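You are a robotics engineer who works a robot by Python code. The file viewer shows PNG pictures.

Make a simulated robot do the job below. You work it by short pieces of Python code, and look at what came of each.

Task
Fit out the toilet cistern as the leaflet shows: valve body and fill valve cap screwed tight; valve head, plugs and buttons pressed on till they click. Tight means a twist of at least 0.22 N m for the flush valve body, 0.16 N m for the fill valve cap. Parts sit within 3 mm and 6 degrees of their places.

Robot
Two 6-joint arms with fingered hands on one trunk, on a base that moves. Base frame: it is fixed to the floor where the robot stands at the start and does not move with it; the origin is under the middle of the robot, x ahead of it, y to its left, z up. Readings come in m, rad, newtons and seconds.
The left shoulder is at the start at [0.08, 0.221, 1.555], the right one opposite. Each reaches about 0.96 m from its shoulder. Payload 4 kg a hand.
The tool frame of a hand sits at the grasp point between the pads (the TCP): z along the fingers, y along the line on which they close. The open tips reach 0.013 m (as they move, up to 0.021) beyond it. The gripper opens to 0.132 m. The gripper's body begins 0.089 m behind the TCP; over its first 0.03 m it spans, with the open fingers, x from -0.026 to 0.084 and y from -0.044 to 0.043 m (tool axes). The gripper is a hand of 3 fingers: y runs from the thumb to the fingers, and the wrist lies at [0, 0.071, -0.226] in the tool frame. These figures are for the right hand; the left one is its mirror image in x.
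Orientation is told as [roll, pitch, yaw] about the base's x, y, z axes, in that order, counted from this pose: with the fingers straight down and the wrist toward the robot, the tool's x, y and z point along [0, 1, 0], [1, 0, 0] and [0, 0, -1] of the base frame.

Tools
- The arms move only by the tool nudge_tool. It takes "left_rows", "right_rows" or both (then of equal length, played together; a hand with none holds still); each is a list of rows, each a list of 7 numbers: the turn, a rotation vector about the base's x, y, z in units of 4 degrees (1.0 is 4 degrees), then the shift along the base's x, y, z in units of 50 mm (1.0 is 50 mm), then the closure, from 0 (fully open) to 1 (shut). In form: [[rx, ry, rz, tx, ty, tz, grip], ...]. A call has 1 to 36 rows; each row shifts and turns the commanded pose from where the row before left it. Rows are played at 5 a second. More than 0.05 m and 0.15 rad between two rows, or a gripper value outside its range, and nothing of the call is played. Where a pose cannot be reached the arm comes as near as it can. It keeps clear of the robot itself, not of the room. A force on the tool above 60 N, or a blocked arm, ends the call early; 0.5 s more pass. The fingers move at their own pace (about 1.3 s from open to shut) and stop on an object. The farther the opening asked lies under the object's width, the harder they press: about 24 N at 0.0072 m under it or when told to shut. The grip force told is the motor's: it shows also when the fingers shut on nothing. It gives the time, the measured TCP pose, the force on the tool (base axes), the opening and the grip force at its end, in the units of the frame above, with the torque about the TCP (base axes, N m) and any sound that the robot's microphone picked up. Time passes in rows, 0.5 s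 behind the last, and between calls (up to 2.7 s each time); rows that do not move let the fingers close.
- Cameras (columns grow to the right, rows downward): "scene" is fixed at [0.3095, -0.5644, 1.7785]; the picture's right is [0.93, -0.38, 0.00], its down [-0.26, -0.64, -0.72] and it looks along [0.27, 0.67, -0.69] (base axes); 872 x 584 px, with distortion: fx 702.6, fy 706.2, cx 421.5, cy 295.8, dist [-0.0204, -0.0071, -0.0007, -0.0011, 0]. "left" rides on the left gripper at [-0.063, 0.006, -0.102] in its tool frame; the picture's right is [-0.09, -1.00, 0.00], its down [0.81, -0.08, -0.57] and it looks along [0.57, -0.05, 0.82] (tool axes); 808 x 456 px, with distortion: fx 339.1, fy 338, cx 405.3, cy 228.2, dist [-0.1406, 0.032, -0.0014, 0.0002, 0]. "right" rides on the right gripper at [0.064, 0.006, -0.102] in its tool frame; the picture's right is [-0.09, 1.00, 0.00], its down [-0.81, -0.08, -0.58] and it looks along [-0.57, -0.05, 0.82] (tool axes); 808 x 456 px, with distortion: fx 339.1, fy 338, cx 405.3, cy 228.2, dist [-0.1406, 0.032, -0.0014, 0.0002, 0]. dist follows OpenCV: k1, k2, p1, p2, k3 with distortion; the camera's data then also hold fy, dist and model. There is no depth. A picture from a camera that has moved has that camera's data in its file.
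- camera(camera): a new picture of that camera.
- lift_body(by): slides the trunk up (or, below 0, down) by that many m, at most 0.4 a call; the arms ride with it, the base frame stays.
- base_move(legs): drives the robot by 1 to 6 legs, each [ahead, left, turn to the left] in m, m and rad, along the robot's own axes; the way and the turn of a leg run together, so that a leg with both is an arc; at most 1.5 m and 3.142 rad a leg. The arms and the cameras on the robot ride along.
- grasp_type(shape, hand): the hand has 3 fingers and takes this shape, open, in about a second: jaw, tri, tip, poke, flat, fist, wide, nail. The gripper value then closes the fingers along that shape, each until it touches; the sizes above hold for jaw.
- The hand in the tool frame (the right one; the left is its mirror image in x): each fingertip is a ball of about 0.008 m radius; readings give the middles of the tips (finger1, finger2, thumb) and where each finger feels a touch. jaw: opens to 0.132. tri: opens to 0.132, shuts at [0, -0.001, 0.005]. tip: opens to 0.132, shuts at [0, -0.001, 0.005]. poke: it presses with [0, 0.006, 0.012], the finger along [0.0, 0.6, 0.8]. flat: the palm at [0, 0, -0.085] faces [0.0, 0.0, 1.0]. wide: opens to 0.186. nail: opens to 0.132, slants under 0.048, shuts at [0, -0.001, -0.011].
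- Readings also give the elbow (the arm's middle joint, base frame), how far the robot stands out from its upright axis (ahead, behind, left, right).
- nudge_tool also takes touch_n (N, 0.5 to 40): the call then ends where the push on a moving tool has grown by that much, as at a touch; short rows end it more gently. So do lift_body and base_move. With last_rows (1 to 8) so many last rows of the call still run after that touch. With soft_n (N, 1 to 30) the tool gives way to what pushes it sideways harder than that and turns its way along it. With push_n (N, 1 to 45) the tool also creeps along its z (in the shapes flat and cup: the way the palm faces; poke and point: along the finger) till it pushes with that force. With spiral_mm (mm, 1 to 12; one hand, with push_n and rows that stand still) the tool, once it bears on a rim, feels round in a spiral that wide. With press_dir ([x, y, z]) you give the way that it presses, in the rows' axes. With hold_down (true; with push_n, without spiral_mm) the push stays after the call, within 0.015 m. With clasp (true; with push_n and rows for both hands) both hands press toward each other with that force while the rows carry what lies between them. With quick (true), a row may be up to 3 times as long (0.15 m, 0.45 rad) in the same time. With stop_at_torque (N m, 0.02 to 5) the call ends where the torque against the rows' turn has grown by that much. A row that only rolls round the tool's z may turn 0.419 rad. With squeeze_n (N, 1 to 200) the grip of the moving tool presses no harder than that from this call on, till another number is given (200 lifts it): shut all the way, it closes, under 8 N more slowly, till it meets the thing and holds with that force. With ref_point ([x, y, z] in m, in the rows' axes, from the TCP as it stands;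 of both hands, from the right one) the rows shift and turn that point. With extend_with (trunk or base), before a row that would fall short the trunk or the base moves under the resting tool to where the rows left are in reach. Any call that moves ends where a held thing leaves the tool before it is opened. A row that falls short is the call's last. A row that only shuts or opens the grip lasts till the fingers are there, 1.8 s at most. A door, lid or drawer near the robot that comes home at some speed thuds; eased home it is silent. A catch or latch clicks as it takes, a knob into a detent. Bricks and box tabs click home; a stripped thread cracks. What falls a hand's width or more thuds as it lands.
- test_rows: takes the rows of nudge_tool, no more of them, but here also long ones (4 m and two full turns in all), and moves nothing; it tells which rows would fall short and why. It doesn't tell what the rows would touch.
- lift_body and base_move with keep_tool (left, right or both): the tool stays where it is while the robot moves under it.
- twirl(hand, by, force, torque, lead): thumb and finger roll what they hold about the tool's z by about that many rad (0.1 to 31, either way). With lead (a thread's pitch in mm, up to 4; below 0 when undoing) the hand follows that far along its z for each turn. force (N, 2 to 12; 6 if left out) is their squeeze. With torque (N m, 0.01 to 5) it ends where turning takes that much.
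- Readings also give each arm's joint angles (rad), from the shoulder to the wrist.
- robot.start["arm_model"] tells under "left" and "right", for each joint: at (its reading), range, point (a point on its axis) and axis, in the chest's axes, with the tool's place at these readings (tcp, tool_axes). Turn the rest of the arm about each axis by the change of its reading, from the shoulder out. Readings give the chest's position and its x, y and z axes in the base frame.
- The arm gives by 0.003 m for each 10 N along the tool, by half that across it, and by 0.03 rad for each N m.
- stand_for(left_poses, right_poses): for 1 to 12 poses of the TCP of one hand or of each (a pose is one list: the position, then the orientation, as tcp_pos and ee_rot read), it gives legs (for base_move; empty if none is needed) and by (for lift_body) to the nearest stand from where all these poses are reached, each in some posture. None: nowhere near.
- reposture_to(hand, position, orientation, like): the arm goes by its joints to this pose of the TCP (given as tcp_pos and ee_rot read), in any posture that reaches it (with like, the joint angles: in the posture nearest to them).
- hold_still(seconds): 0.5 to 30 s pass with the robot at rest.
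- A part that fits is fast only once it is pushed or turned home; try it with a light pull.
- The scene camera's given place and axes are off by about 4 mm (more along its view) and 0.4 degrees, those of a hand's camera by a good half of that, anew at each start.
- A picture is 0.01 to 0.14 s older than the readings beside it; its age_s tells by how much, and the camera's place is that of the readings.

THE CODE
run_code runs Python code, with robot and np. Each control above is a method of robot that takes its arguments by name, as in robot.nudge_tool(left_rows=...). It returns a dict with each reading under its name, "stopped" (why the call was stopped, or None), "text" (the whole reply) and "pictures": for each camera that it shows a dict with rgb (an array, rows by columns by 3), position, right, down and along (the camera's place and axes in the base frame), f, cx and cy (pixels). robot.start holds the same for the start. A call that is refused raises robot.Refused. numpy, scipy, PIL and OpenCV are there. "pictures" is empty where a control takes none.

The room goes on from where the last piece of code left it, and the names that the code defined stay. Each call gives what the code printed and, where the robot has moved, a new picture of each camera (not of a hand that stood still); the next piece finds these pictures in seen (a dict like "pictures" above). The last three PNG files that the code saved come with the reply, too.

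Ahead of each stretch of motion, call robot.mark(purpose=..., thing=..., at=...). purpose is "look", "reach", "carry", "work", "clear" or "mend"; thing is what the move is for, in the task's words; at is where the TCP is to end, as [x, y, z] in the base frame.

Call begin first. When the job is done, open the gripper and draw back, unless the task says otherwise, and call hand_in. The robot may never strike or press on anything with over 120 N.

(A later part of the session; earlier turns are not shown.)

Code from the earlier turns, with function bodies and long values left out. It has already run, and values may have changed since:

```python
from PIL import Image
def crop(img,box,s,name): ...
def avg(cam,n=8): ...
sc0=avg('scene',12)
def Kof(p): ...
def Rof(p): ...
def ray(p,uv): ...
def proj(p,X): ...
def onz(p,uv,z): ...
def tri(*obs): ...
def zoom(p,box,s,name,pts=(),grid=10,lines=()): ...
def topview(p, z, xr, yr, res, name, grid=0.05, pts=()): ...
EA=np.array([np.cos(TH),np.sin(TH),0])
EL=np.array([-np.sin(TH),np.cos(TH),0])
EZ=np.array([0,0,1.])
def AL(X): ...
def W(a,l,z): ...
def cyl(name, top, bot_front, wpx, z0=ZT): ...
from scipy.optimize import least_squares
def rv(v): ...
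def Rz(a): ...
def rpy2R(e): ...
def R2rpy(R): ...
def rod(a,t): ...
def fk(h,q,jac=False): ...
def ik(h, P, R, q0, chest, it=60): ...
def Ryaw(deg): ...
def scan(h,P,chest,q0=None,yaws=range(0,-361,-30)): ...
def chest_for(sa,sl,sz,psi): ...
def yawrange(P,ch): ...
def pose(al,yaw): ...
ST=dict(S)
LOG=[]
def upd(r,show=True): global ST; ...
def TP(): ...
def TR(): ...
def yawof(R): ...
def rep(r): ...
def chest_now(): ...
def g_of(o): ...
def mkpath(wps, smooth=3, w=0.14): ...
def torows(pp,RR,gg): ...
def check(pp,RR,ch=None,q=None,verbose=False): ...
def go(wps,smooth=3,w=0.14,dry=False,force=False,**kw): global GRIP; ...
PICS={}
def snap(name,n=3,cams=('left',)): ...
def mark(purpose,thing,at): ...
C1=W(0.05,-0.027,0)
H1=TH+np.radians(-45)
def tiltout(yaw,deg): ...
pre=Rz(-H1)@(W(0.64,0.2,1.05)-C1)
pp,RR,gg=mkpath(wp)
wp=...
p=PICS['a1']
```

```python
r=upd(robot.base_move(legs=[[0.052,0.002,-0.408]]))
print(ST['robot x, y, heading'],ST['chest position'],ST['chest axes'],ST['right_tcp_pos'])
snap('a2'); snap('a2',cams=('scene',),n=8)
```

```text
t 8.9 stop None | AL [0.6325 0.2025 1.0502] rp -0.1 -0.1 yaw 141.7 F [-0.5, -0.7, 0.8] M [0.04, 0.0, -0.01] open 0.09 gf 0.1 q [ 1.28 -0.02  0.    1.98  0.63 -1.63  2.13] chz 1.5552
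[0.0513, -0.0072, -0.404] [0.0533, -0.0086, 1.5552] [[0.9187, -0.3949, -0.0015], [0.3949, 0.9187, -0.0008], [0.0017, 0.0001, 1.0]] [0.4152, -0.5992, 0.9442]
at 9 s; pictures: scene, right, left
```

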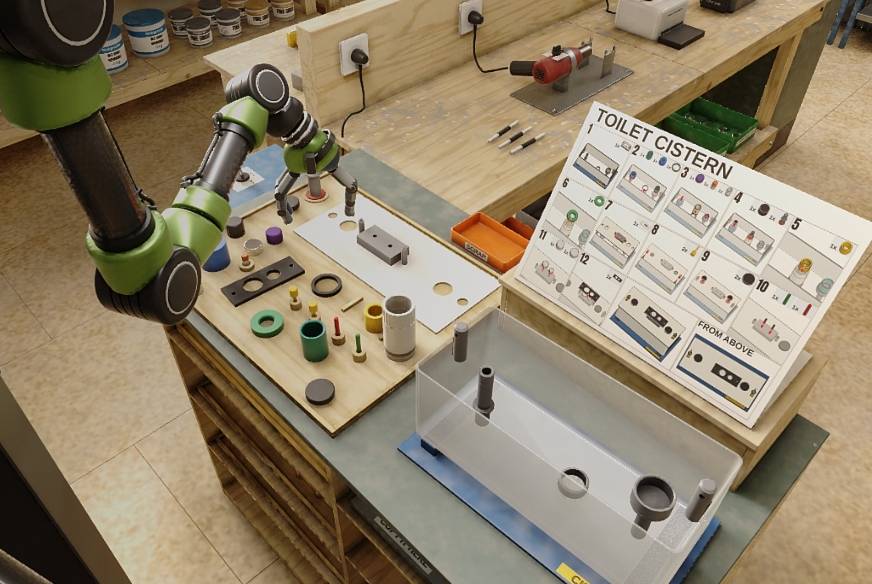

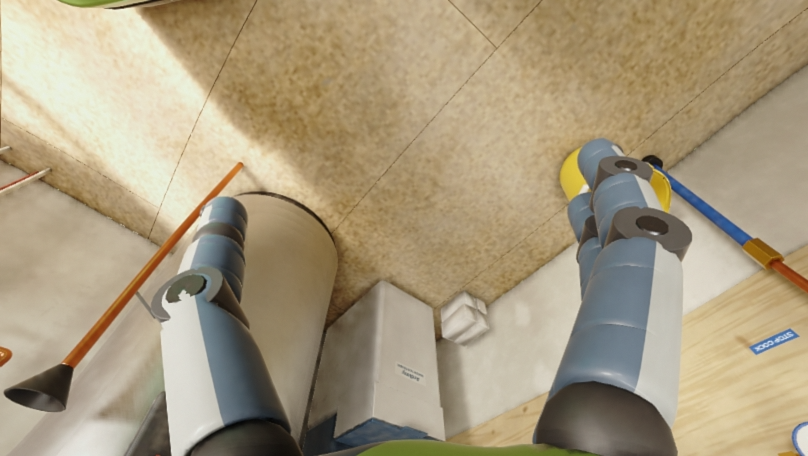

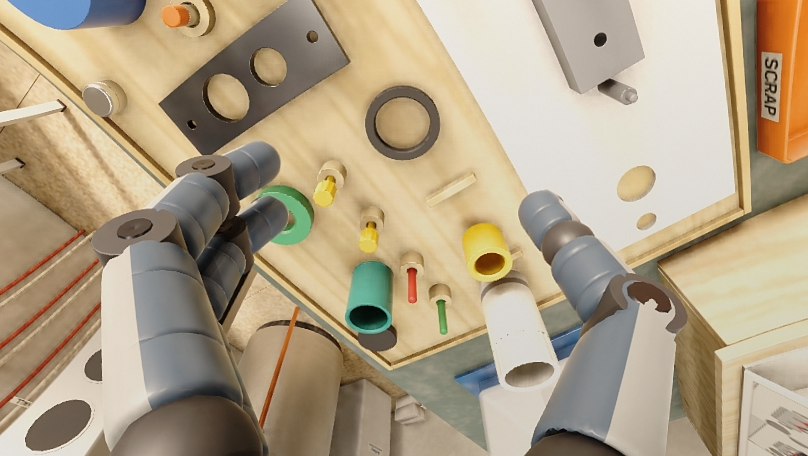

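```python
from scipy.ndimage import map_coordinates, gaussian_filter
CAL={'left':np.zeros(6),'scene':np.zeros(6),'right':np.zeros(6)}
sc0['cam']='scene'; PICS['sc0']=sc0
def cp(p,cal=None,dp=None):
    c=(CAL[p['cam']] if cal is None else cal).copy()
    if dp is None: dp=p.get('dp')
    if dp is not None: c=c+dp
    R=Rof(p); q=dict(p); R2=rv(c[:3])@R
    q['right'],q['down'],q['along']=R2; q['position']=np.array(p['position'])+R.T@c[3:]; return q
def fproj(p,X):
    Xc=(np.atleast_2d(X)-p['position'])@np.array([p['right'],p['down'],p['along']]).T
    a=Xc[:,0]/Xc[:,2]; b=Xc[:,1]/Xc[:,2]; r2=a*a+b*b; k1,k2,p1,p2,k3=p['dist']; f=1+k1*r2+k2*r2*r2
    return np.c_[p['f']*(a*f+2*p1*a*b+p2*(r2+2*a*a))+p['cx'],p['fy']*(b*f+p1*(r2+2*b*b)+2*p2*a*b)+p['cy']]
def circ(c,r,t,ax=None):
    e1,e2=(EA,EL) if ax is None else ax
    return np.array(c)[:3]+r*(np.cos(t)[:,None]*e1+np.sin(t)[:,None]*e2)
def search(p,uv,n,sr,thr=5):
    if 'sm' not in p: p['sm']=gaussian_filter(p['rgb'].astype(np.float32),(0.6,0.6,0))
    s=np.arange(-sr-1,sr+1.01,0.25); U=uv[:,None,:]+s[None,:,None]*n[:,None,:]
    I=np.stack([map_coordinates(p['sm'][...,k],[U[...,1],U[...,0]],order=1,mode='nearest') for k in range(3)],-1)
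    g=np.linalg.norm(I[:,4:]-I[:,:-4],axis=-1); g=gaussian_filter(g,(0,1.5)); s=s[2:-2]
    pk=np.zeros_like(g,bool); pk[:,1:-1]=(g[:,1:-1]>=g[:,2:])&(g[:,1:-1]>=g[:,:-2])
    sc=np.where(pk,g*np.exp(-0.5*(s/(0.6*sr))**2),0); k=sc.argmax(1); i=np.arange(len(k)); k=np.clip(k,1,len(s)-2)
    a,b,c=g[i,k-1],g[i,k],g[i,k+1]; off=s[k]+0.25*np.clip(0.5*(a-c)/(a-2*b+c-1e-9),-1,1)
    H,Wd=p['rgb'].shape[:2]
    ok=(sc.max(1)>0)&(b>thr)&(uv[:,0]>3)&(uv[:,0]<Wd-4)&(uv[:,1]>3)&(uv[:,1]<H-4)
    return uv+off[:,None]*n,ok
def edges(p,c,r,sr=2.5,arc=None,N=60,ax=None):
    q=cp(p); t=np.linspace(0,2*np.pi,N,endpoint=False)
    if arc is not None:   # degrees about the direction toward the camera: (middle, half width)
        d=q['position']-np.array(c)[:3]; e1,e2=(EA,EL) if ax is None else ax; t0=np.arctan2(d@e2,d@e1)
        t=t0+np.radians(arc[0]+np.linspace(-arc[1],arc[1],max(8,int(N*arc[1]/180))))
    uv=fproj(q,circ(c,r,t,ax)); tg=fproj(q,circ(c,r,t+.01,ax))-uv; n=np.c_[tg[:,1],-tg[:,0]]; n/=np.linalg.norm(n,axis=1)[:,None]
    u,ok=search(p,uv,n,sr); return t[ok],u[ok],n[ok]
def show(p,circles,name,pad=15,size=700,pts=()):
    q=cp(p); t=np.linspace(0,2*np.pi,49); L=[fproj(q,circ(c[:3],c[3],t)) for c in circles]; A=np.vstack(L)
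    H,Wd=p['rgb'].shape[:2]
    box=(max(0,A[:,0].min()-pad),max(0,A[:,1].min()-pad),min(Wd,A[:,0].max()+pad),min(H,A[:,1].max()+pad))
    s=size/max(box[2]-box[0],box[3]-box[1]); return zoom(p,box,s,name,pts=list(np.vstack([l[::2] for l in L]))+list(pts),grid=10 if s>4 else 20 if s>2 else 50)
def tile(ims,name,cols=2):
    w=max(i.width for i in ims);h=max(i.height for i in ims); rows=(len(ims)+cols-1)//cols
    T=Image.new('RGB',(w*min(cols,len(ims)),h*rows))
    for k,i in enumerate(ims): T.paste(i,((k%cols)*w,(k//cols)*h))
    T.save(name)
a1,a2=PICS['a1'],PICS['a2']
obs=dict(
 plA=[('sc0',(232.8,292.6)),('a1',(461,255.5)),('a2',(192,124))],
 plB=[('sc0',(290.4,264.7)),('a2',(313,37))],
 plBig=[('sc0',(252.2,283.8)),('a1',(500.5,251)),('a2',(226,98))],
 gas=[('sc0',(326,284)),('a2',(403,123))],
 cup=[('sc0',(312.3,329)),('a1',(495.5,407)),('a2',(368.5,318))],
 head=[('sc0',(374.8,310.5)),('a2',(490,265))],
 body=[('sc0',(398,305)),('a2',(529.5,374))],
 b2=[('sc0',(442.2,288)),('a2',(636,183))],
 s2=[('sc0',(461.7,301)),('a2',(646,221))],
 h2=[('sc0',(389.4,245.2)),('a1',(709,301)),('a2',(600,39))],
 h1=[('sc0',(374.1,235.1)),('a1',(722,275))],
 b1=[('sc0',(347.5,225)),('a1',(736.5,201))],
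 s1=[('sc0',(332,214.7)),('a1',(754.5,156))],
 flo=[('sc0',(209.8,242)),('a1',(494,169))],
 btnS=[('sc0',(194,285)),('a1',(406.5,215.5)),('a2',(97,100))],
 btnB=[('sc0',(252.5,243.5)),('a1',(576,163))],
 cap=[('sc0',(233.3,221)),('a1',(599,76))],
 tab=[('sc0',(273.3,231)),('a1',(635,160))],
 pist=[('sc0',(243.8,254)),('a2',(171,16))],
 gr=[('sc0',(266.3,321)),('a1',(468,325))],
)
for k,o in obs.items():
    X,e=tri(*[(PICS[n],uv) for n,uv in o]); print(k,AL(X),e)
```

```text
plA [0.4785 0.2842 0.8911] [array([-0.3, -1.5]), array([-2.1, -1.3]), array([3.7, 1.6])]
plB [0.6015 0.2763 0.8865] [array([-0.5, -0.1]), array([1.4, 0.1])]
plBig [0.5183 0.2814 0.8896] [array([-0.4, -1.4]), array([-2.1, -1. ]), array([3.9, 1.3])]
gas [0.619  0.1872 0.8842] [array([-0.3,  0. ]), array([0.6, 0. ])]
cup [0.502  0.0645 0.9432] [array([-0.1, -1.2]), array([-1.9, -1.7]), array([2.2, 1.4])]
head [0.6192 0.0435 0.9182] [array([ 0.4, -0.1]), array([-0.7, -0. ])]
body [ 0.6098 -0.0299  0.9903] [array([ 0.7, -0.4]), array([-1.4, -0.2])]
b2 [0.7708 0.0282 0.8853] [array([ 0.7, -0.6]), array([-2.,  0.])]
s2 [ 0.7712 -0.0219  0.8865] [array([ 0.7, -0.6]), array([-1.8, -0.1])]
h2 [0.7679 0.1718 0.9075] [array([ 0.6, -2.1]), array([-3.9, -1.7]), array([0.7, 1.5])]
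h1 [0.7661 0.2146 0.9085] [array([ 0.8, -1.9]), array([-4.3, -0.9])]
b1 [0.7652 0.2986 0.887 ] [array([ 0.8, -2. ]), array([-5.2, -0.5])]
s1 [0.7637 0.3482 0.8868] [array([ 0.8, -1.9]), array([-5.8, -0.2])]
flo [0.5063 0.392  0.9288] [array([ 0.7, -0.4]), array([-2. , -0.3])]
btnS [0.4338 0.3447 0.8989] [array([-0.8, -1.8]), array([-2. , -0.8]), array([6.2, 1.5])]
btnB [0.5825 0.3703 0.8958] [array([ 0.8, -0.8]), array([-2.8, -0.3])]
cap [0.5877 0.4433 0.9082] [array([ 0.8, -0.9]), array([-3.7, -0.1])]
tab [0.6319 0.3687 0.9015] [array([ 0.7, -1. ]), array([-3.3, -0.3])]
pist [0.5407 0.3397 0.9117] [array([-1.3, -0.7]), array([4.5, 1. ])]
gr [0.4798 0.1752 0.8937] [array([ 0.6, -0.4]), array([-1. , -0.2])]
at 9 s; pictures: none, as the robot has not moved
```

```python
FEAT={}   # name -> [x,y,z,r]
EOBS={}   # (feat,pic) -> (t,u,n) edge points
POBS={}   # (feat,pic) -> uv
def bundle(feats=None,cal=True,verbose=True,sig=0.35,zprior={}):
    feats=feats or sorted({f for f,_ in list(EOBS)+list(POBS)})
    E={k:v for k,v in EOBS.items() if k[0] in feats and len(v[0])>=4}; Pq={k:v for k,v in POBS.items() if k[0] in feats and k not in E}
    pics=sorted({n for _,n in list(E)+list(Pq)}); lp=[n for n in pics if PICS[n]['cam']!='scene'] if cal else []
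    fi={f:12+4*i for i,f in enumerate(feats)}; o=12+4*len(feats); pi={n:o+6*i for i,n in enumerate(lp)}
    x0=np.r_[CAL['left'],CAL['scene'],np.ravel([FEAT[f] for f in feats]),np.ravel([PICS[n].get('dp',np.zeros(6)) for n in lp])]
    sl=np.r_[[.0045]*3,[.0025]*3]; ss=np.r_[[.007]*3,.004,.004,.006]; sp=np.r_[[.0015]*3,[.0004]*3]
    def res(x):
        cams={n:cp(PICS[n],x[:6] if PICS[n]['cam']=='left' else x[6:12],x[pi[n]:pi[n]+6] if n in pi else None) for n in pics}; out=[]
        for (f,n),(t,u,nn) in E.items():
            c=x[fi[f]:fi[f]+4]; e=((fproj(cams[n],circ(c,c[3],t))-u)*nn).sum(1)
            e=np.sign(e)*np.sqrt(2*0.25*(np.sqrt(1+(e/0.5)**2)-1)); out.append(e/sig*np.sqrt(min(1,5/len(t))))
        for (f,n),uv in Pq.items(): out.append((fproj(cams[n],x[fi[f]:fi[f]+3])[0]-uv)/0.6)
        out+=[x[:6]/sl,x[6:12]/ss] if cal else [(x[:12]-x0[:12])*1e6]
        for n in lp: out.append(x[pi[n]:pi[n]+6]/sp)
        for f in feats: out.append((x[fi[f]:fi[f]+4]-FEAT[f])/0.05)
        for f,(z,s) in zprior.items():
            if f in fi: out.append([(x[fi[f]+2]-z)/s])
        return np.concatenate(out)
    s=least_squares(res,x0,x_scale=1e-3,diff_step=None,max_nfev=12); x=s.x
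    if cal:
        CAL['left']=x[:6];CAL['scene']=x[6:12]
        for n in lp: PICS[n]['dp']=x[pi[n]:pi[n]+6]
    for f in feats: FEAT[f]=x[fi[f]:fi[f]+4]
    if verbose:
        print('cost %.1f'%s.cost,'left',(CAL['left']*1e3).round(1),'scene',(CAL['scene']*1e3).round(1))
        for n in lp: print('  ',n,(PICS[n]['dp']*1e3).round(1),end='')
        print()
    return s
def pf(*names):
    for f in names or FEAT:
        e=[]
        for (g,n),(t,u,nn) in EOBS.items():
            if g==f and len(t): e.append('%s:%d/%.2f'%(n,len(t),np.median(np.abs(((fproj(cp(PICS[n]),circ(FEAT[f],FEAT[f][3],t))-u)*nn).sum(1)))))
        print('%-7s'%f,AL(FEAT[f][:3]),'d %.1f'%(FEAT[f][3]*2e3),' '.join(e))
rad=dict(plA=3.7,plB=3.7,plBig=19.5,gas=28.7,cup=17.5,head=12.5,body=21.5,b2=17.5,s2=10,h2=4,h1=4,b1=17.5,s1=10,flo=11.5,btnS=12,btnB=16,cap=16,tab=15,pist=6,gr=13)
for k,o in obs.items():
    FEAT[k]=np.r_[tri(*[(PICS[n],uv) for n,uv in o])[0],rad[k]*1e-3]
    for n,uv in o: POBS[k,n]=np.array(uv,float)
del POBS['pist','sc0'],POBS['pist','a2']
bundle(); 
for k,o in obs.items(): print(k,AL(FEAT[k][:3]),[np.round(fproj(cp(PICS[n]),FEAT[k][:3])[0]-uv,1) for n,uv in o])
show(a2,[FEAT[k] for k in ('plA','plB','plBig','gas','cup','head','body','b2','s2','h2')],'a.png',size=1400)
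```

```text
cost 5.5 left [-4.4  2.1  0.5 -0.4 -0.2  0.8] scene [-3.7  1.8 -2.5 -0.1 -1.1 -2.5]
   a1 [-0.7  0.7  0.   0.  -0.   0.1]   a2 [ 0.2 -0.4  0.  -0.   0.  -0.1]
plA [0.4789 0.2879 0.894 ] [array([ 0.3, -0. ]), array([ 0. , -0.2]), array([-0.1,  0.2])]
plB [0.6024 0.2776 0.8939] [array([0.5, 0.1]), array([-0.2, -0. ])]
plBig [0.5182 0.2849 0.8924] [array([-0.1,  0.2]), array([0.1, 0.1]), array([-0. , -0.1])]
gas [0.6196 0.1906 0.8905] [array([ 0., -0.]), array([-0., -0.])]
cup [0.5026 0.0699 0.944 ] [array([-0.2,  0. ]), array([ 0.2, -0.5]), array([0.1, 0.4])]
head [0.6202 0.0488 0.9216] [array([ 0.2, -0.1]), array([-0.1, -0. ])]
body [ 0.6113 -0.0239  0.9919] [array([ 0.2, -0.1]), array([-0.1, -0. ])]
b2 [0.7701 0.0327 0.8891] [array([-0.1,  0.1]), array([0., 0.])]
s2 [ 0.7707 -0.017   0.8895] [array([-0.1,  0.1]), array([0.1, 0. ])]
h2 [0.7661 0.1753 0.9099] [array([-0., -0.]), array([-0.4,  0.2]), array([ 0.1, -0.2])]
h1 [0.7646 0.2188 0.9107] [array([ 0., -0.]), array([-0., -0.])]
b1 [0.7634 0.3025 0.8906] [array([ 0.1, -0.3]), array([-0.1, -0. ])]
s1 [0.7616 0.3517 0.8909] [array([ 0.1, -0.2]), array([-0.1, -0. ])]
flo [0.5052 0.3965 0.9351] [array([-0.1,  0. ]), array([0., 0.])]
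btnS [0.4346 0.3483 0.9028] [array([-0. , -0.7]), array([-0.4,  0.1]), array([ 0.3, -0.1])]
btnB [0.5804 0.3746 0.9014] [array([-0.2,  0.2]), array([0.1, 0. ])]
cap [0.585  0.446  0.9154] [array([-0.1,  0.1]), array([0., 0.])]
tab [0.6294 0.3726 0.9065] [array([-0.3,  0.4]), array([0.2, 0. ])]
pist [0.5407 0.3397 0.9117] [array([0.4, 3.1]), array([5.7, 2.2])]
gr [0.4796 0.1821 0.8961] [array([-0.3,  0.2]), array([0.2, 0. ])]
at 9 s; pictures: a.png
```

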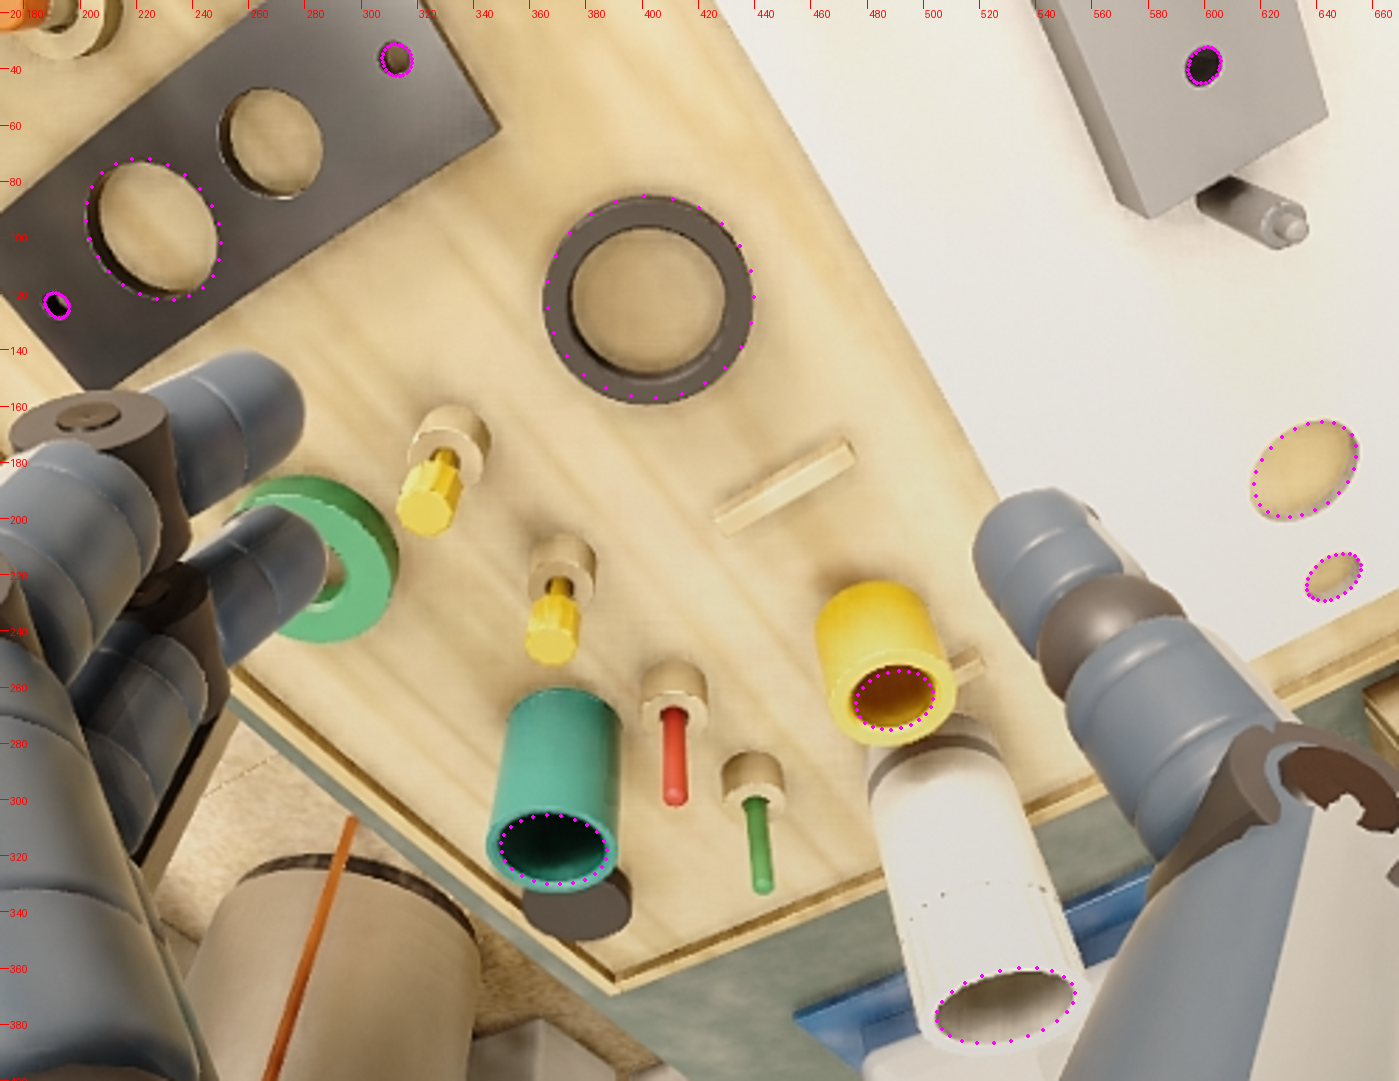

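```python
g=FEAT['gas']
mark('reach','ring seal (gasket)',[g[0],g[1],0.897])
go([([g[0],g[1],0.945],115,g_of(0.074),0.03)])
p=snap('a3'); print(ST['left_fingertips'])
```

```text
rows 6 bad [] qmin [ 1.27 -0.02  0.    1.66  0.63 -1.67  1.58] qmax [ 1.28 -0.01  0.    1.97  0.7  -1.63  2.13] elbow zmin 1.180
t 10.7 stop None | AL [0.6194 0.1918 0.9453] rp 0.1 -0.1 yaw 114.8 F [0.0, 0.3, 0.3] M [0.0, 0.01, -0.01] open 0.0734 gf 0.1 q [ 1.28 -0.01  0.    1.67  0.7  -1.68  1.57] chz 1.5554
   > left joints allow a turn about the tool's z of: [0.524, -1.222]
[[-0.0122, 0.0442, 0.0055], [0.0124, 0.0453, 0.0051], [-0.0001, -0.0457, 0.0038]]
at 11 s; pictures: scene, left
```

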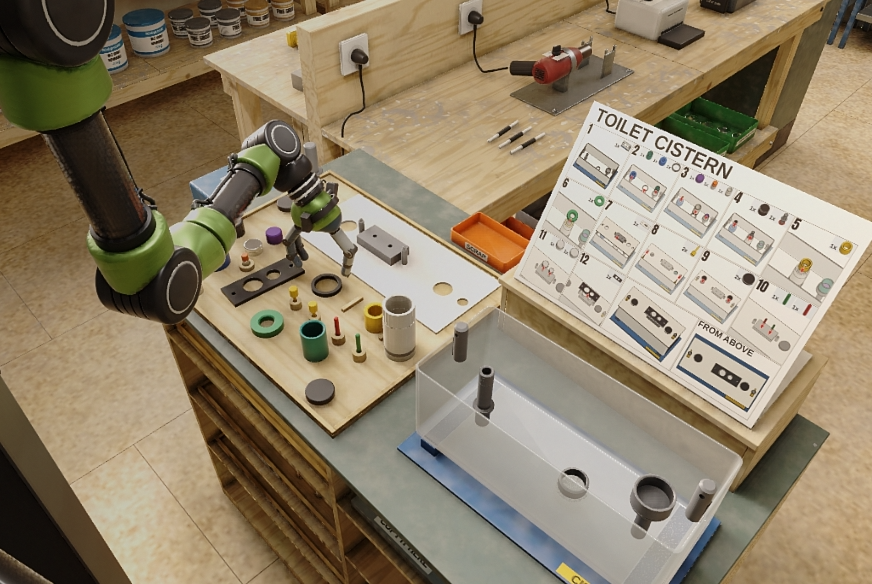

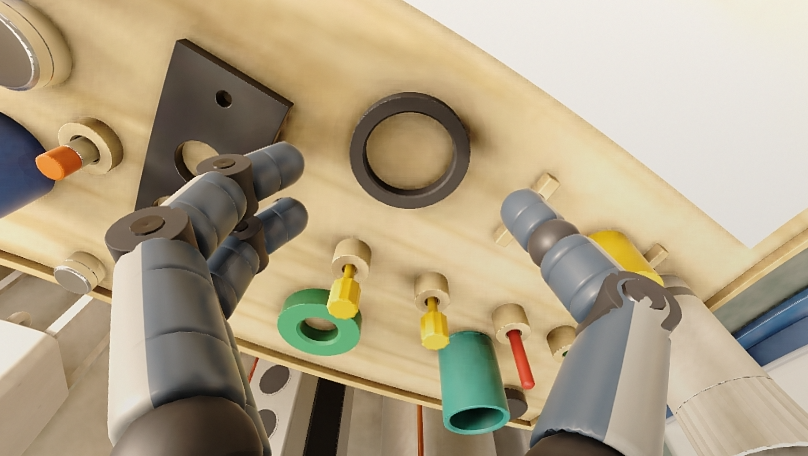

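```python
def addE(f,n,sr=2.5,arc=None): EOBS[f,n]=edges(PICS[n],FEAT[f],FEAT[f][3],sr,arc)
POBS['plB','a3']=np.array([223.5,99.]); POBS['cup','a3']=np.array([475.5,419.]); POBS['btnS','a3']=np.array([75,279.]); POBS['gr','a3']=np.array([318.5,328.5])
del FEAT['pist']
bundle(verbose=False)
ims=[show(PICS['a3'],[FEAT['gas']],None),show(PICS['a2'],[FEAT['gas']],None),show(PICS['a3'],[FEAT['gr'],FEAT['cup']],None),show(PICS['sc0'],[FEAT['gas']],None)]
tile(ims,'a.png'); pf()
```

```text
plA     [0.478  0.2869 0.8947] d 7.4 
plB     [0.6018 0.2771 0.8954] d 7.4 
plBig   [0.5173 0.2839 0.8932] d 39.0 
gas     [0.6187 0.1899 0.8915] d 57.4 
cup     [0.5017 0.0694 0.9455] d 35.0 
head    [0.6194 0.0484 0.9229] d 25.0 
body    [ 0.6107 -0.0242  0.9932] d 43.0 
b2      [0.7689 0.0326 0.8905] d 35.0 
s2      [ 0.7696 -0.0171  0.891 ] d 20.0 
h2      [0.7647 0.175  0.9112] d 8.0 
h1      [0.7632 0.2184 0.9119] d 8.0 
b1      [0.7619 0.3019 0.8915] d 35.0 
s1      [0.7601 0.3511 0.8917] d 20.0 
flo     [0.5043 0.3957 0.9354] d 23.0 
btnS    [0.4334 0.347  0.9026] d 24.0 
btnB    [0.5794 0.3738 0.902 ] d 32.0 
cap     [0.5839 0.4453 0.9158] d 32.0 
tab     [0.6282 0.3719 0.9071] d 30.0 
gr      [0.4783 0.1804 0.8979] d 26.0
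at 11 s; pictures: a.png
```

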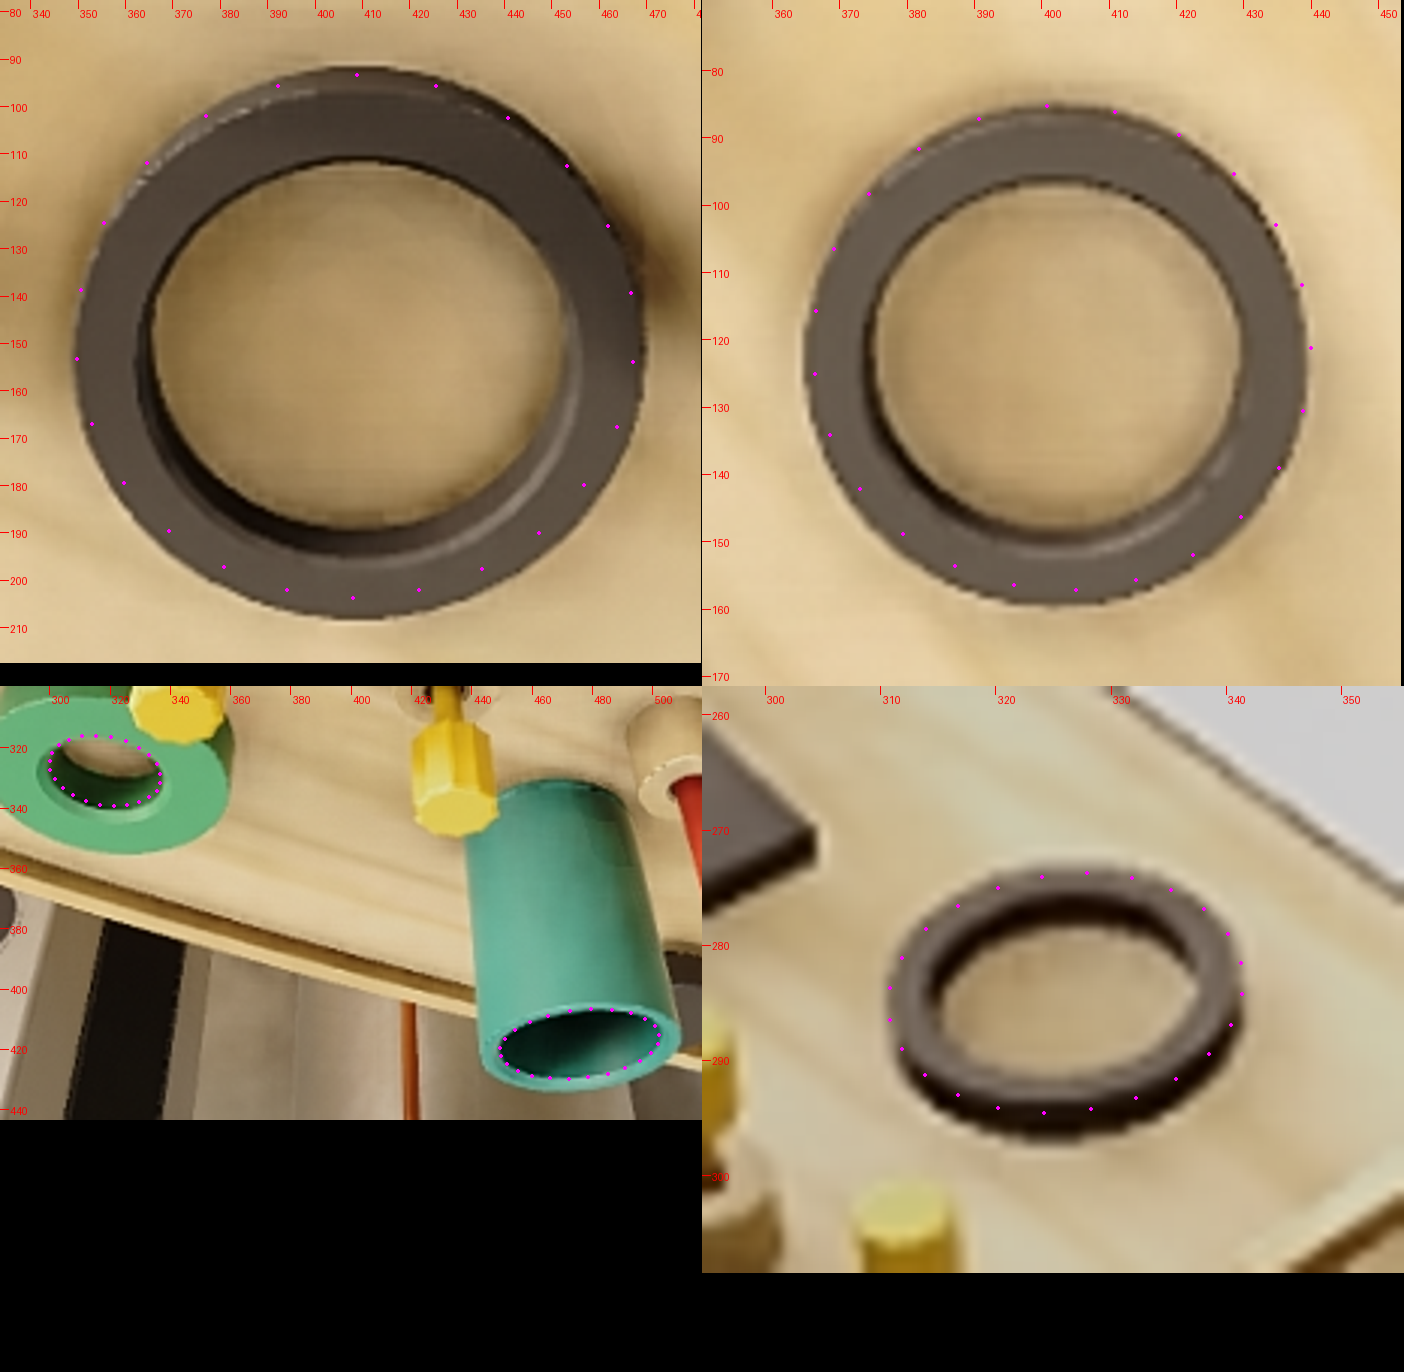

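```python
for f in FEAT: FEAT[f]=np.r_[FEAT[f][:4],0.01]
def cpts(c,t,b): return circ(c,c[3],t)-np.outer(b*c[4],EZ)
def getE(p,c,sr=2.5,top=(0,180),bot=None,N=60):
    parts=[]
    if top: t,u,n=edges(p,c,c[3],sr,top,N); parts.append((t,u,n,0*t))
    if bot: t,u,n=edges(p,np.array(c[:3])-c[4]*EZ,c[3],sr,bot,N); parts.append((t,u,n,0*t+1))
    return tuple(np.concatenate(a) for a in zip(*parts))
def addE(f,n,sr=2.5,top=(0,180),bot=None): EOBS[f,n]=getE(PICS[n],FEAT[f],sr,top,bot)
SIL=dict(top=(180,85),bot=(0,80))
def rob(e): return np.sign(e)*np.sqrt(0.5*(np.sqrt(1+(e/0.5)**2)-1))
def bundle(feats=None,cal=True,verbose=True,sig=0.3,zprior={}):
    feats=feats or sorted({f for f,_ in list(EOBS)+list(POBS)})
    E={k:v for k,v in EOBS.items() if k[0] in feats and len(v[0])>=4}; Pq={k:v for k,v in POBS.items() if k[0] in feats and k not in E}
    pics=sorted({n for _,n in list(E)+list(Pq)}); lp=[n for n in pics if PICS[n]['cam']!='scene'] if cal else []
    fi={f:12+5*i for i,f in enumerate(feats)}; o=12+5*len(feats); pi={n:o+6*i for i,n in enumerate(lp)}
    x0=np.r_[CAL['left'],CAL['scene'],np.ravel([FEAT[f] for f in feats]),np.ravel([PICS[n].get('dp',np.zeros(6)) for n in lp])]
    sl=np.r_[[.0045]*3,[.0025]*3]; ss=np.r_[[.007]*3,.004,.004,.006]; sp=np.r_[[.0015]*3,[.0005]*3]
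    def cam(n,x): return cp(PICS[n],x[:6] if PICS[n]['cam']=='left' else x[6:12] if PICS[n]['cam']=='scene' else CAL['right'],x[pi[n]:pi[n]+6] if n in pi else None)
    blocks=[]
    def ids(f,n): return list(range(fi[f],fi[f]+5))+((list(range(6)) if PICS[n]['cam']=='left' else list(range(6,12))) if cal else [])+(list(range(pi[n],pi[n]+6)) if n in pi else [])
    for (f,n),v in E.items():
        blocks.append((ids(f,n),lambda x,f=f,n=n,v=v:((fproj(cam(n,x),cpts(x[fi[f]:fi[f]+5],v[0],v[3]))-v[1])*v[2]).sum(1),np.sqrt(min(1,6/len(v[0])))/sig,0.5))
    for (f,n),uv in Pq.items():
        blocks.append((ids(f,n),lambda x,f=f,n=n,uv=uv:fproj(cam(n,x),x[fi[f]:fi[f]+3])[0]-uv,1/0.7,1.0))
    pw=np.r_[1/sl,1/ss,[1/.05]*(5*len(feats)),np.tile(1/sp,len(lp))]; pm=np.r_[np.zeros(12),x0[12:o],np.zeros(6*len(lp))]
    if not cal: pw[:12]=1e6; pm[:12]=x0[:12]
    for f,(z,s) in zprior.items():
        if f in fi: pw[fi[f]+2]=1/s; pm[fi[f]+2]=z
    x=x0.copy()
    for it in range(5):
        Hh=np.diag(pw**2); b=pw**2*(x-pm); cost=0
        for I,fn,w,k in blocks:
            e=fn(x); J=np.empty((len(e),len(I)))
            for j,i in enumerate(I):
                x[i]+=1e-5; J[:,j]=(fn(x)-e)/1e-5; x[i]-=1e-5
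            ww=w*w/(1+(e/k)**2)**(0.5 if it<2 else 1); Hh[np.ix_(I,I)]+=J.T@(J*ww[:,None]); b[I]+=J.T@(ww*e); cost+=(ww*e*e).sum()
        x-=np.linalg.solve(Hh,b)
    global SD; sd=np.sqrt(np.diag(np.linalg.inv(Hh))); SD={f:sd[fi[f]:fi[f]+5]*1e3 for f in feats}
    if cal:
        CAL['left']=x[:6];CAL['scene']=x[6:12]
        for n in lp: PICS[n]['dp']=x[pi[n]:pi[n]+6]
    for f in feats: FEAT[f]=x[fi[f]:fi[f]+5]
    if verbose:
        print('cost %.1f'%cost,'left',(CAL['left']*1e3).round(1),'+-',(sd[:6]*1e3).round(1),'scene',(CAL['scene']*1e3).round(1))
        for n in lp[-4:]: print('  ',n,(PICS[n]['dp']*1e3).round(1),end='')
        print()
def pf(*names):
    for f in names or FEAT:
        e=[]
        for (g,n),(t,u,nn,b) in EOBS.items():
            if g==f and len(t): e.append('%s:%d/%.2f'%(n,len(t),np.median(np.abs(((fproj(cp(PICS[n]),cpts(FEAT[f],t,b))-u)*nn).sum(1)))))
        print('%-7s'%f,AL(FEAT[f][:3]),'d %.1f h %.1f'%(FEAT[f][3]*2e3,FEAT[f][4]*1e3),'sd',SD.get(f,np.zeros(3))[:3].round(1),' '.join(e))
def both(c): return [c,np.r_[c[:2],c[2]-c[4],c[3]]]
FEAT['gas'][2:]=[0.894,0.0287,0.007]
for sr in (4,2):
    for n in ('a2','a3','sc0'): addE('gas',n,sr if n!='sc0' else 2,**SIL)
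    for n in ('a1','a2','a3','sc0'): addE('cup',n,2)
    for n in ('a2','sc0'):
        addE('body',n,2); addE('b2',n,2); addE('h2',n,1.5)
    bundle()
pf('gas','cup','body','b2','h2','plB','gr')
```

```text
cost 34.5 left [ 1.2  2.2 -0.8 -0.3  1.   1.2] +- [2.4 2.7 2.5 1.4 1.9 2. ] scene [-4.2  1.3  0.8 -1.  -1.7  0.9]
   a1 [-0.5  0.8  0.1 -0.1 -0.1  0.2]   a2 [ 0.6 -1.4  0.5  0.1  0.2 -0.4]   a3 [ 0.   0.9 -0.6 -0.1 -0.1  0.2]
cost 33.2 left [ 1.2  2.2 -0.8 -0.3  1.   1.1] +- [2.4 2.7 2.5 1.4 1.9 2. ] scene [-4.3  1.3  0.9 -1.  -1.7  1.1]
   a1 [-0.5  0.8  0.1 -0.1 -0.1  0.2]   a2 [ 0.6 -1.4  0.5  0.1  0.2 -0.4]   a3 [ 0.   0.9 -0.6 -0.1 -0.1  0.2]
gas     [0.6179 0.1879 0.8958] d 57.7 h 7.6 sd [1.4 1.3 2.6] a2:54/0.10 a3:54/0.11 sc0:54/0.12
cup     [0.5022 0.069  0.9465] d 35.2 h 10.0 sd [1.2 1.2 2.4] a1:60/0.17 a2:60/0.12 a3:60/0.21 sc0:60/0.08
body    [ 0.6104 -0.0242  0.996 ] d 41.9 h 10.0 sd [1.4 1.4 2.4] a2:60/0.31 sc0:60/0.09
b2      [0.768  0.0311 0.8928] d 37.1 h 10.0 sd [1.7 1.6 2.7] a2:60/0.08 sc0:60/0.11
h2      [0.7643 0.1732 0.9126] d 8.7 h 10.0 sd [1.6 1.5 2.7] a2:60/0.08 sc0:60/0.14
plB     [0.6019 0.275  0.8969] d 7.4 h 10.0 sd [1.5 1.4 2.8] 
gr      [0.4788 0.1792 0.8992] d 26.0 h 10.0 sd [1.3 1.3 2.5]
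at 11 s; pictures: none, as the robot has not moved
```

```python
g=FEAT['gas']
go([([g[0],g[1],0.912],115,None,0.02),([g[0],g[1],0.894],115,None,0.002)],smooth=1,touch_n=2.5)
print(ST['left_fingertips'])
```

```text
rows 11 bad [] qmin [ 1.28 -0.01  0.    1.5   0.69 -1.68  1.48] qmax [ 1.28 -0.    0.    1.66  0.7  -1.56  1.57] elbow zmin 1.180
t 13.9 stop stopped in row 9 (left hand): the force on the tool changed by as much as was asked; the commanded pose now lies on the row's line, as far along as the tool got | AL [0.6175 0.1864 0.9024] rp 0.1 -0.2 yaw 114.9 F [-0.6, -0.1, 0.2] M [0.01, -0.04, -0.02] open 0.0734 gf 0.0 q [ 1.28 -0.01  0.    1.55  0.7  -1.58  1.5 ] chz 1.5554
   > left joints allow a turn about the tool's z of: [0.698, -1.222]
   > stopped in row 9 (left hand): the force on the tool changed by as much as was asked; the commanded pose now lies on the row's line, as far along as the tool got
[[-0.0122, 0.0442, 0.0055], [0.0124, 0.0453, 0.0051], [-0.0001, -0.0457, 0.0038]]
at 14 s; pictures: scene, left
```

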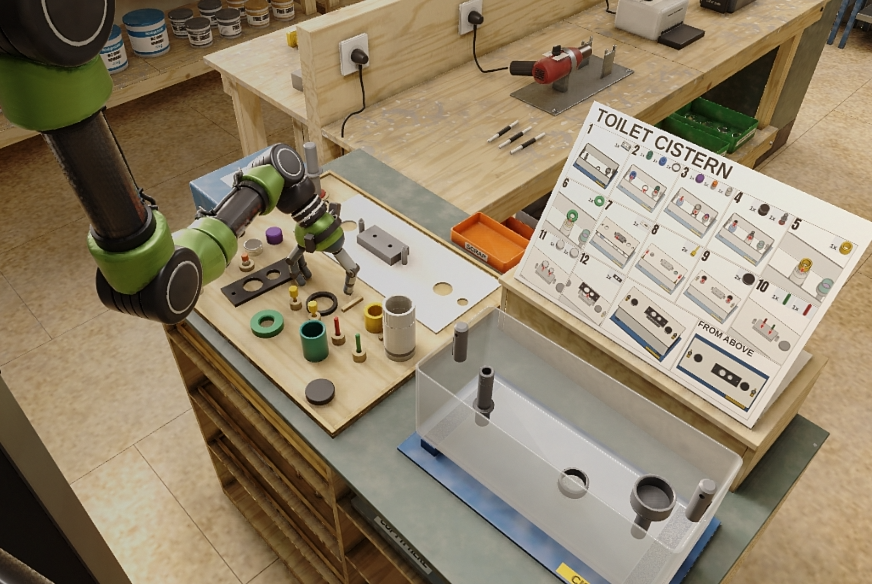

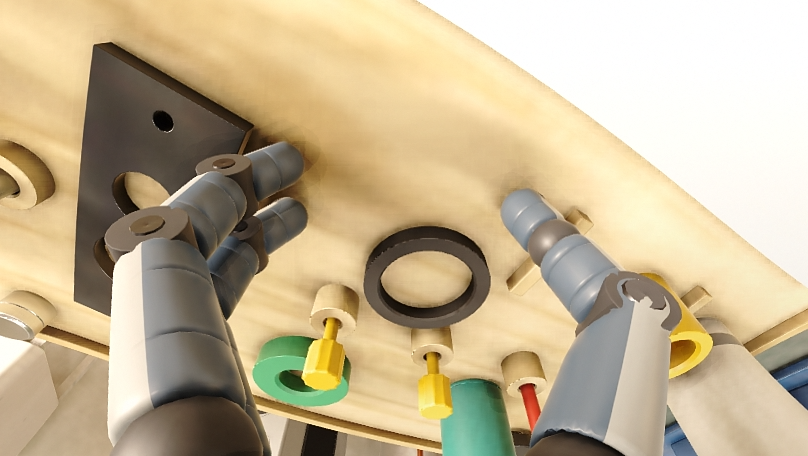

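```python
p=snap('a4'); s=snap('a4',cams=('scene',),n=6)
print(LOG[-1]['text'])
q=cp(p); tips=[TP()+TR()@np.array(t) for t in ST['left_fingertips']]
t=np.linspace(0,2*np.pi,25)
L=[fproj(q,circ(c,0.008,t,(q['right'],q['down']))) for c in tips]+[fproj(q,circ(FEAT['gas'],FEAT['gas'][3],t))]
zoom(p,(200,100,640,400),3.2,'a.png',lines=L,grid=20)
tile([zoom(PICS['a2_scene'],(270,230,380,340),6,None),zoom(s,(270,230,380,340),6,None)],'b.png')
```

```text
time: 13.9
left_tcp_pos: [0.5055, 0.4006, 0.9024]
left_ee_rot: [0.001, -0.004, 2.383]
left_force: [-0.6, -0.1, 0.2]
left_moment: [0.01, -0.04, -0.02]
left_opening: 0.0734
left_grip_force: 0.0
left_shape: jaw
left_fingertips: [[-0.0122, 0.0442, 0.0055], [0.0124, 0.0453, 0.0051], [-0.0001, -0.0457, 0.0038]]
left_joint angles: [1.278, -0.012, 0.0, 1.548, 0.695, -1.581, 1.503]
left_elbow: [0.2316, 0.1884, 1.1805]
right_tcp_pos: [0.4161, -0.599, 0.9444]
right_ee_rot: [-0.002, 0.002, -0.404]
right_force: [-0.8, -1.0, -0.7]
right_moment: [0.0, 0.01, -0.01]
right_opening: 0.1319
right_grip_force: 0.1
right_shape: jaw
right_fingertips: [[0.0118, 0.074, 0.0051], [-0.0119, 0.0746, 0.0055], [0.0008, -0.0744, 0.0034]]
right_joint angles: [0.309, 0.658, 0.0, 0.693, -0.218, -2.016, -0.335]
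right_elbow: [0.2341, -0.4135, 1.2795]
left joints allow a turn about the tool's z of: [0.698, -1.222]
trunk travel left (down, up): [-0.808, 0.032]
robot x, y, heading: [0.0514, -0.0072, -0.402]
stands out: [0.703, 0.29, 0.644, 0.448]
chest position: [0.0552, -0.0089, 1.5554]
chest axes: [[0.9189, -0.3945, -0.0023], [0.3945, 0.9189, -0.0004], [0.0022, -0.0005, 1.0]]
stopped in row 9 (left hand): the force on the tool changed by as much as was asked; the commanded pose now lies on the row's line, as far along as the tool got
at 14 s; pictures: a.png, b.png
```

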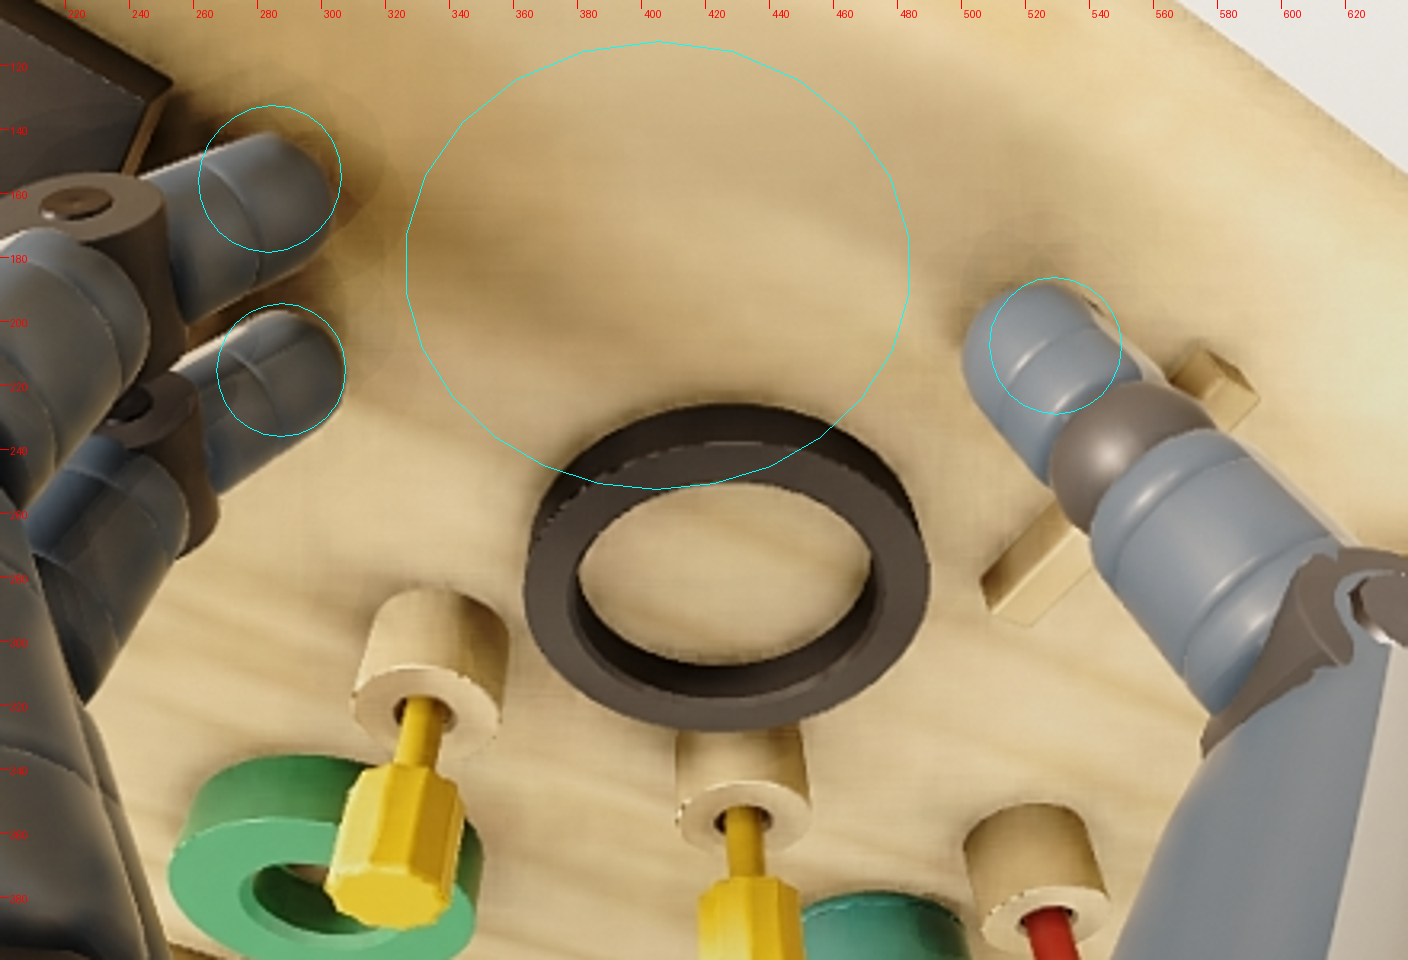

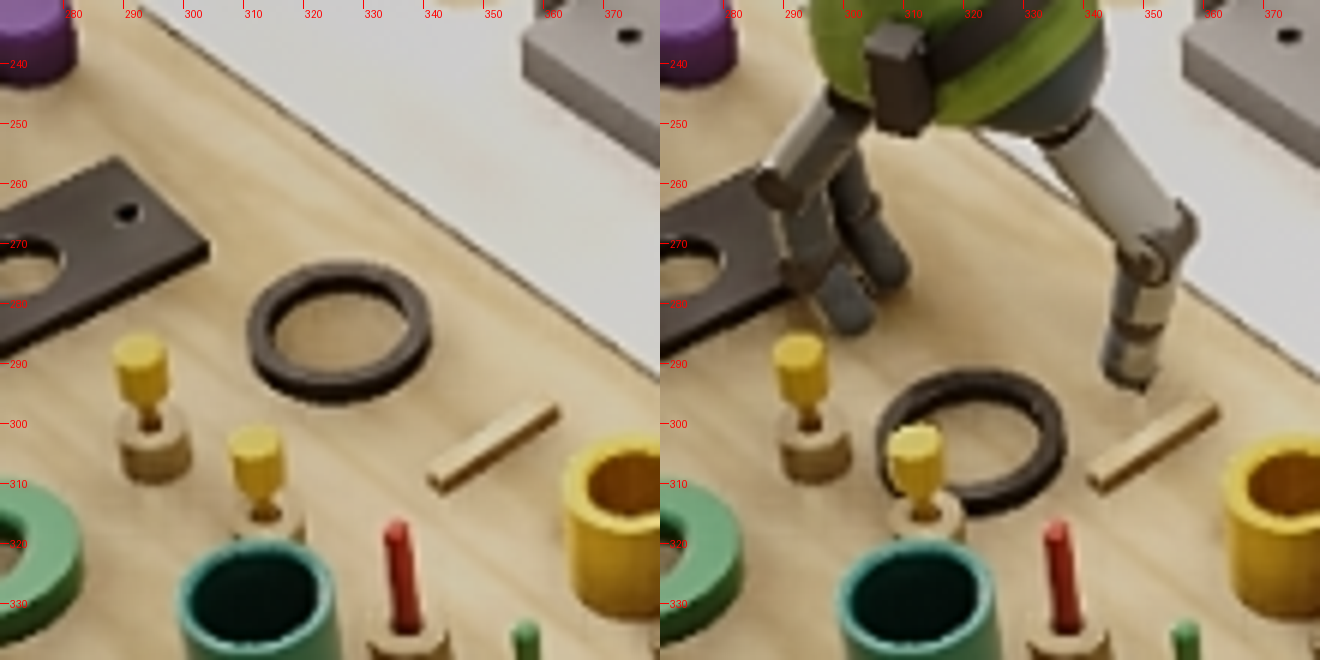

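```python
ZT=0.889
FEAT['gas2']=np.r_[onz(cp(p),(426.5,283),0.8965),FEAT['gas'][3:]]
POBS['plB','a4']=np.array([163,121.])
for sr in (5,2):
    addE('gas2','a4',sr,**SIL); addE('gas2','a4_scene',1.5,top=(180,85))
    bundle(zprior={'gas':(0.8968,0.0007)})
pf('gas','gas2')
q=cp(p)
print('stick',AL(onz(q,(512,287),ZT+.004)),AL(onz(q,(583,219),ZT+.004)))
FEAT['holdL']=np.r_[tri((cp(PICS['a4']),(333,322)),(cp(PICS['a3']),(350.5,267.5)),(cp(sc0),(294.3,300.5)))[0],.004,.01]
FEAT['holdR']=np.r_[tri((cp(PICS['a4']),(432.5,355.5)),(cp(PICS['a3']),(432,298.5)),(cp(sc0),(313.5,315.5)))[0],.004,.01]
print(AL(FEAT['holdL'][:3]),AL(FEAT['holdR'][:3]))
topview(cp(PICS['a4']),ZT+0.005,(0.42,0.62),(0.26,0.48),0.0003,'a.png',grid=0.02)
print(yawrange(FEAT['gas2'][:3],chest_now()))
```

```text
cost 40.8 left [ 1.7  2.5 -0.7 -0.7  1.2  0.4] +- [2.4 2.6 2.5 1.3 1.2 1.3] scene [-4.3  2.   0.8 -1.  -2.3  0.9]
   a1 [-0.6  0.7  0.1 -0.1 -0.1  0.2]   a2 [ 0.8 -1.2  0.5  0.1  0.2 -0.3]   a3 [ 0.5  0.9 -0.7 -0.2  0.2  0.5]   a4 [-0.6 -0.1  0.1  0.1 -0.3 -0.3]
cost 39.5 left [ 1.8  2.6 -0.6 -0.7  1.2  0.4] +- [2.4 2.6 2.5 1.3 1.2 1.3] scene [-4.3  2.   0.7 -1.  -2.3  0.9]
   a1 [-0.6  0.7  0.1 -0.1 -0.1  0.2]   a2 [ 0.8 -1.2  0.5  0.1  0.2 -0.3]   a3 [ 0.5  0.9 -0.7 -0.2  0.2  0.5]   a4 [-0.5 -0.1  0.1  0.1 -0.3 -0.3]
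gas     [0.6174 0.1883 0.8967] d 57.7 h 7.6 sd [1.3 1.2 0.7] a2:54/0.10 a3:54/0.12 sc0:54/0.14
gas2    [0.5803 0.1553 0.8971] d 56.9 h 12.3 sd [1.3 1.2 0.9] a4:51/0.18 a4_scene:28/0.10
stick [0.5978 0.1184 0.893 ] [0.6429 0.1179 0.893 ]
[0.5441 0.1848 0.9032] [0.5461 0.1305 0.9034]
(-40, 180)
at 14 s; pictures: a.png
```

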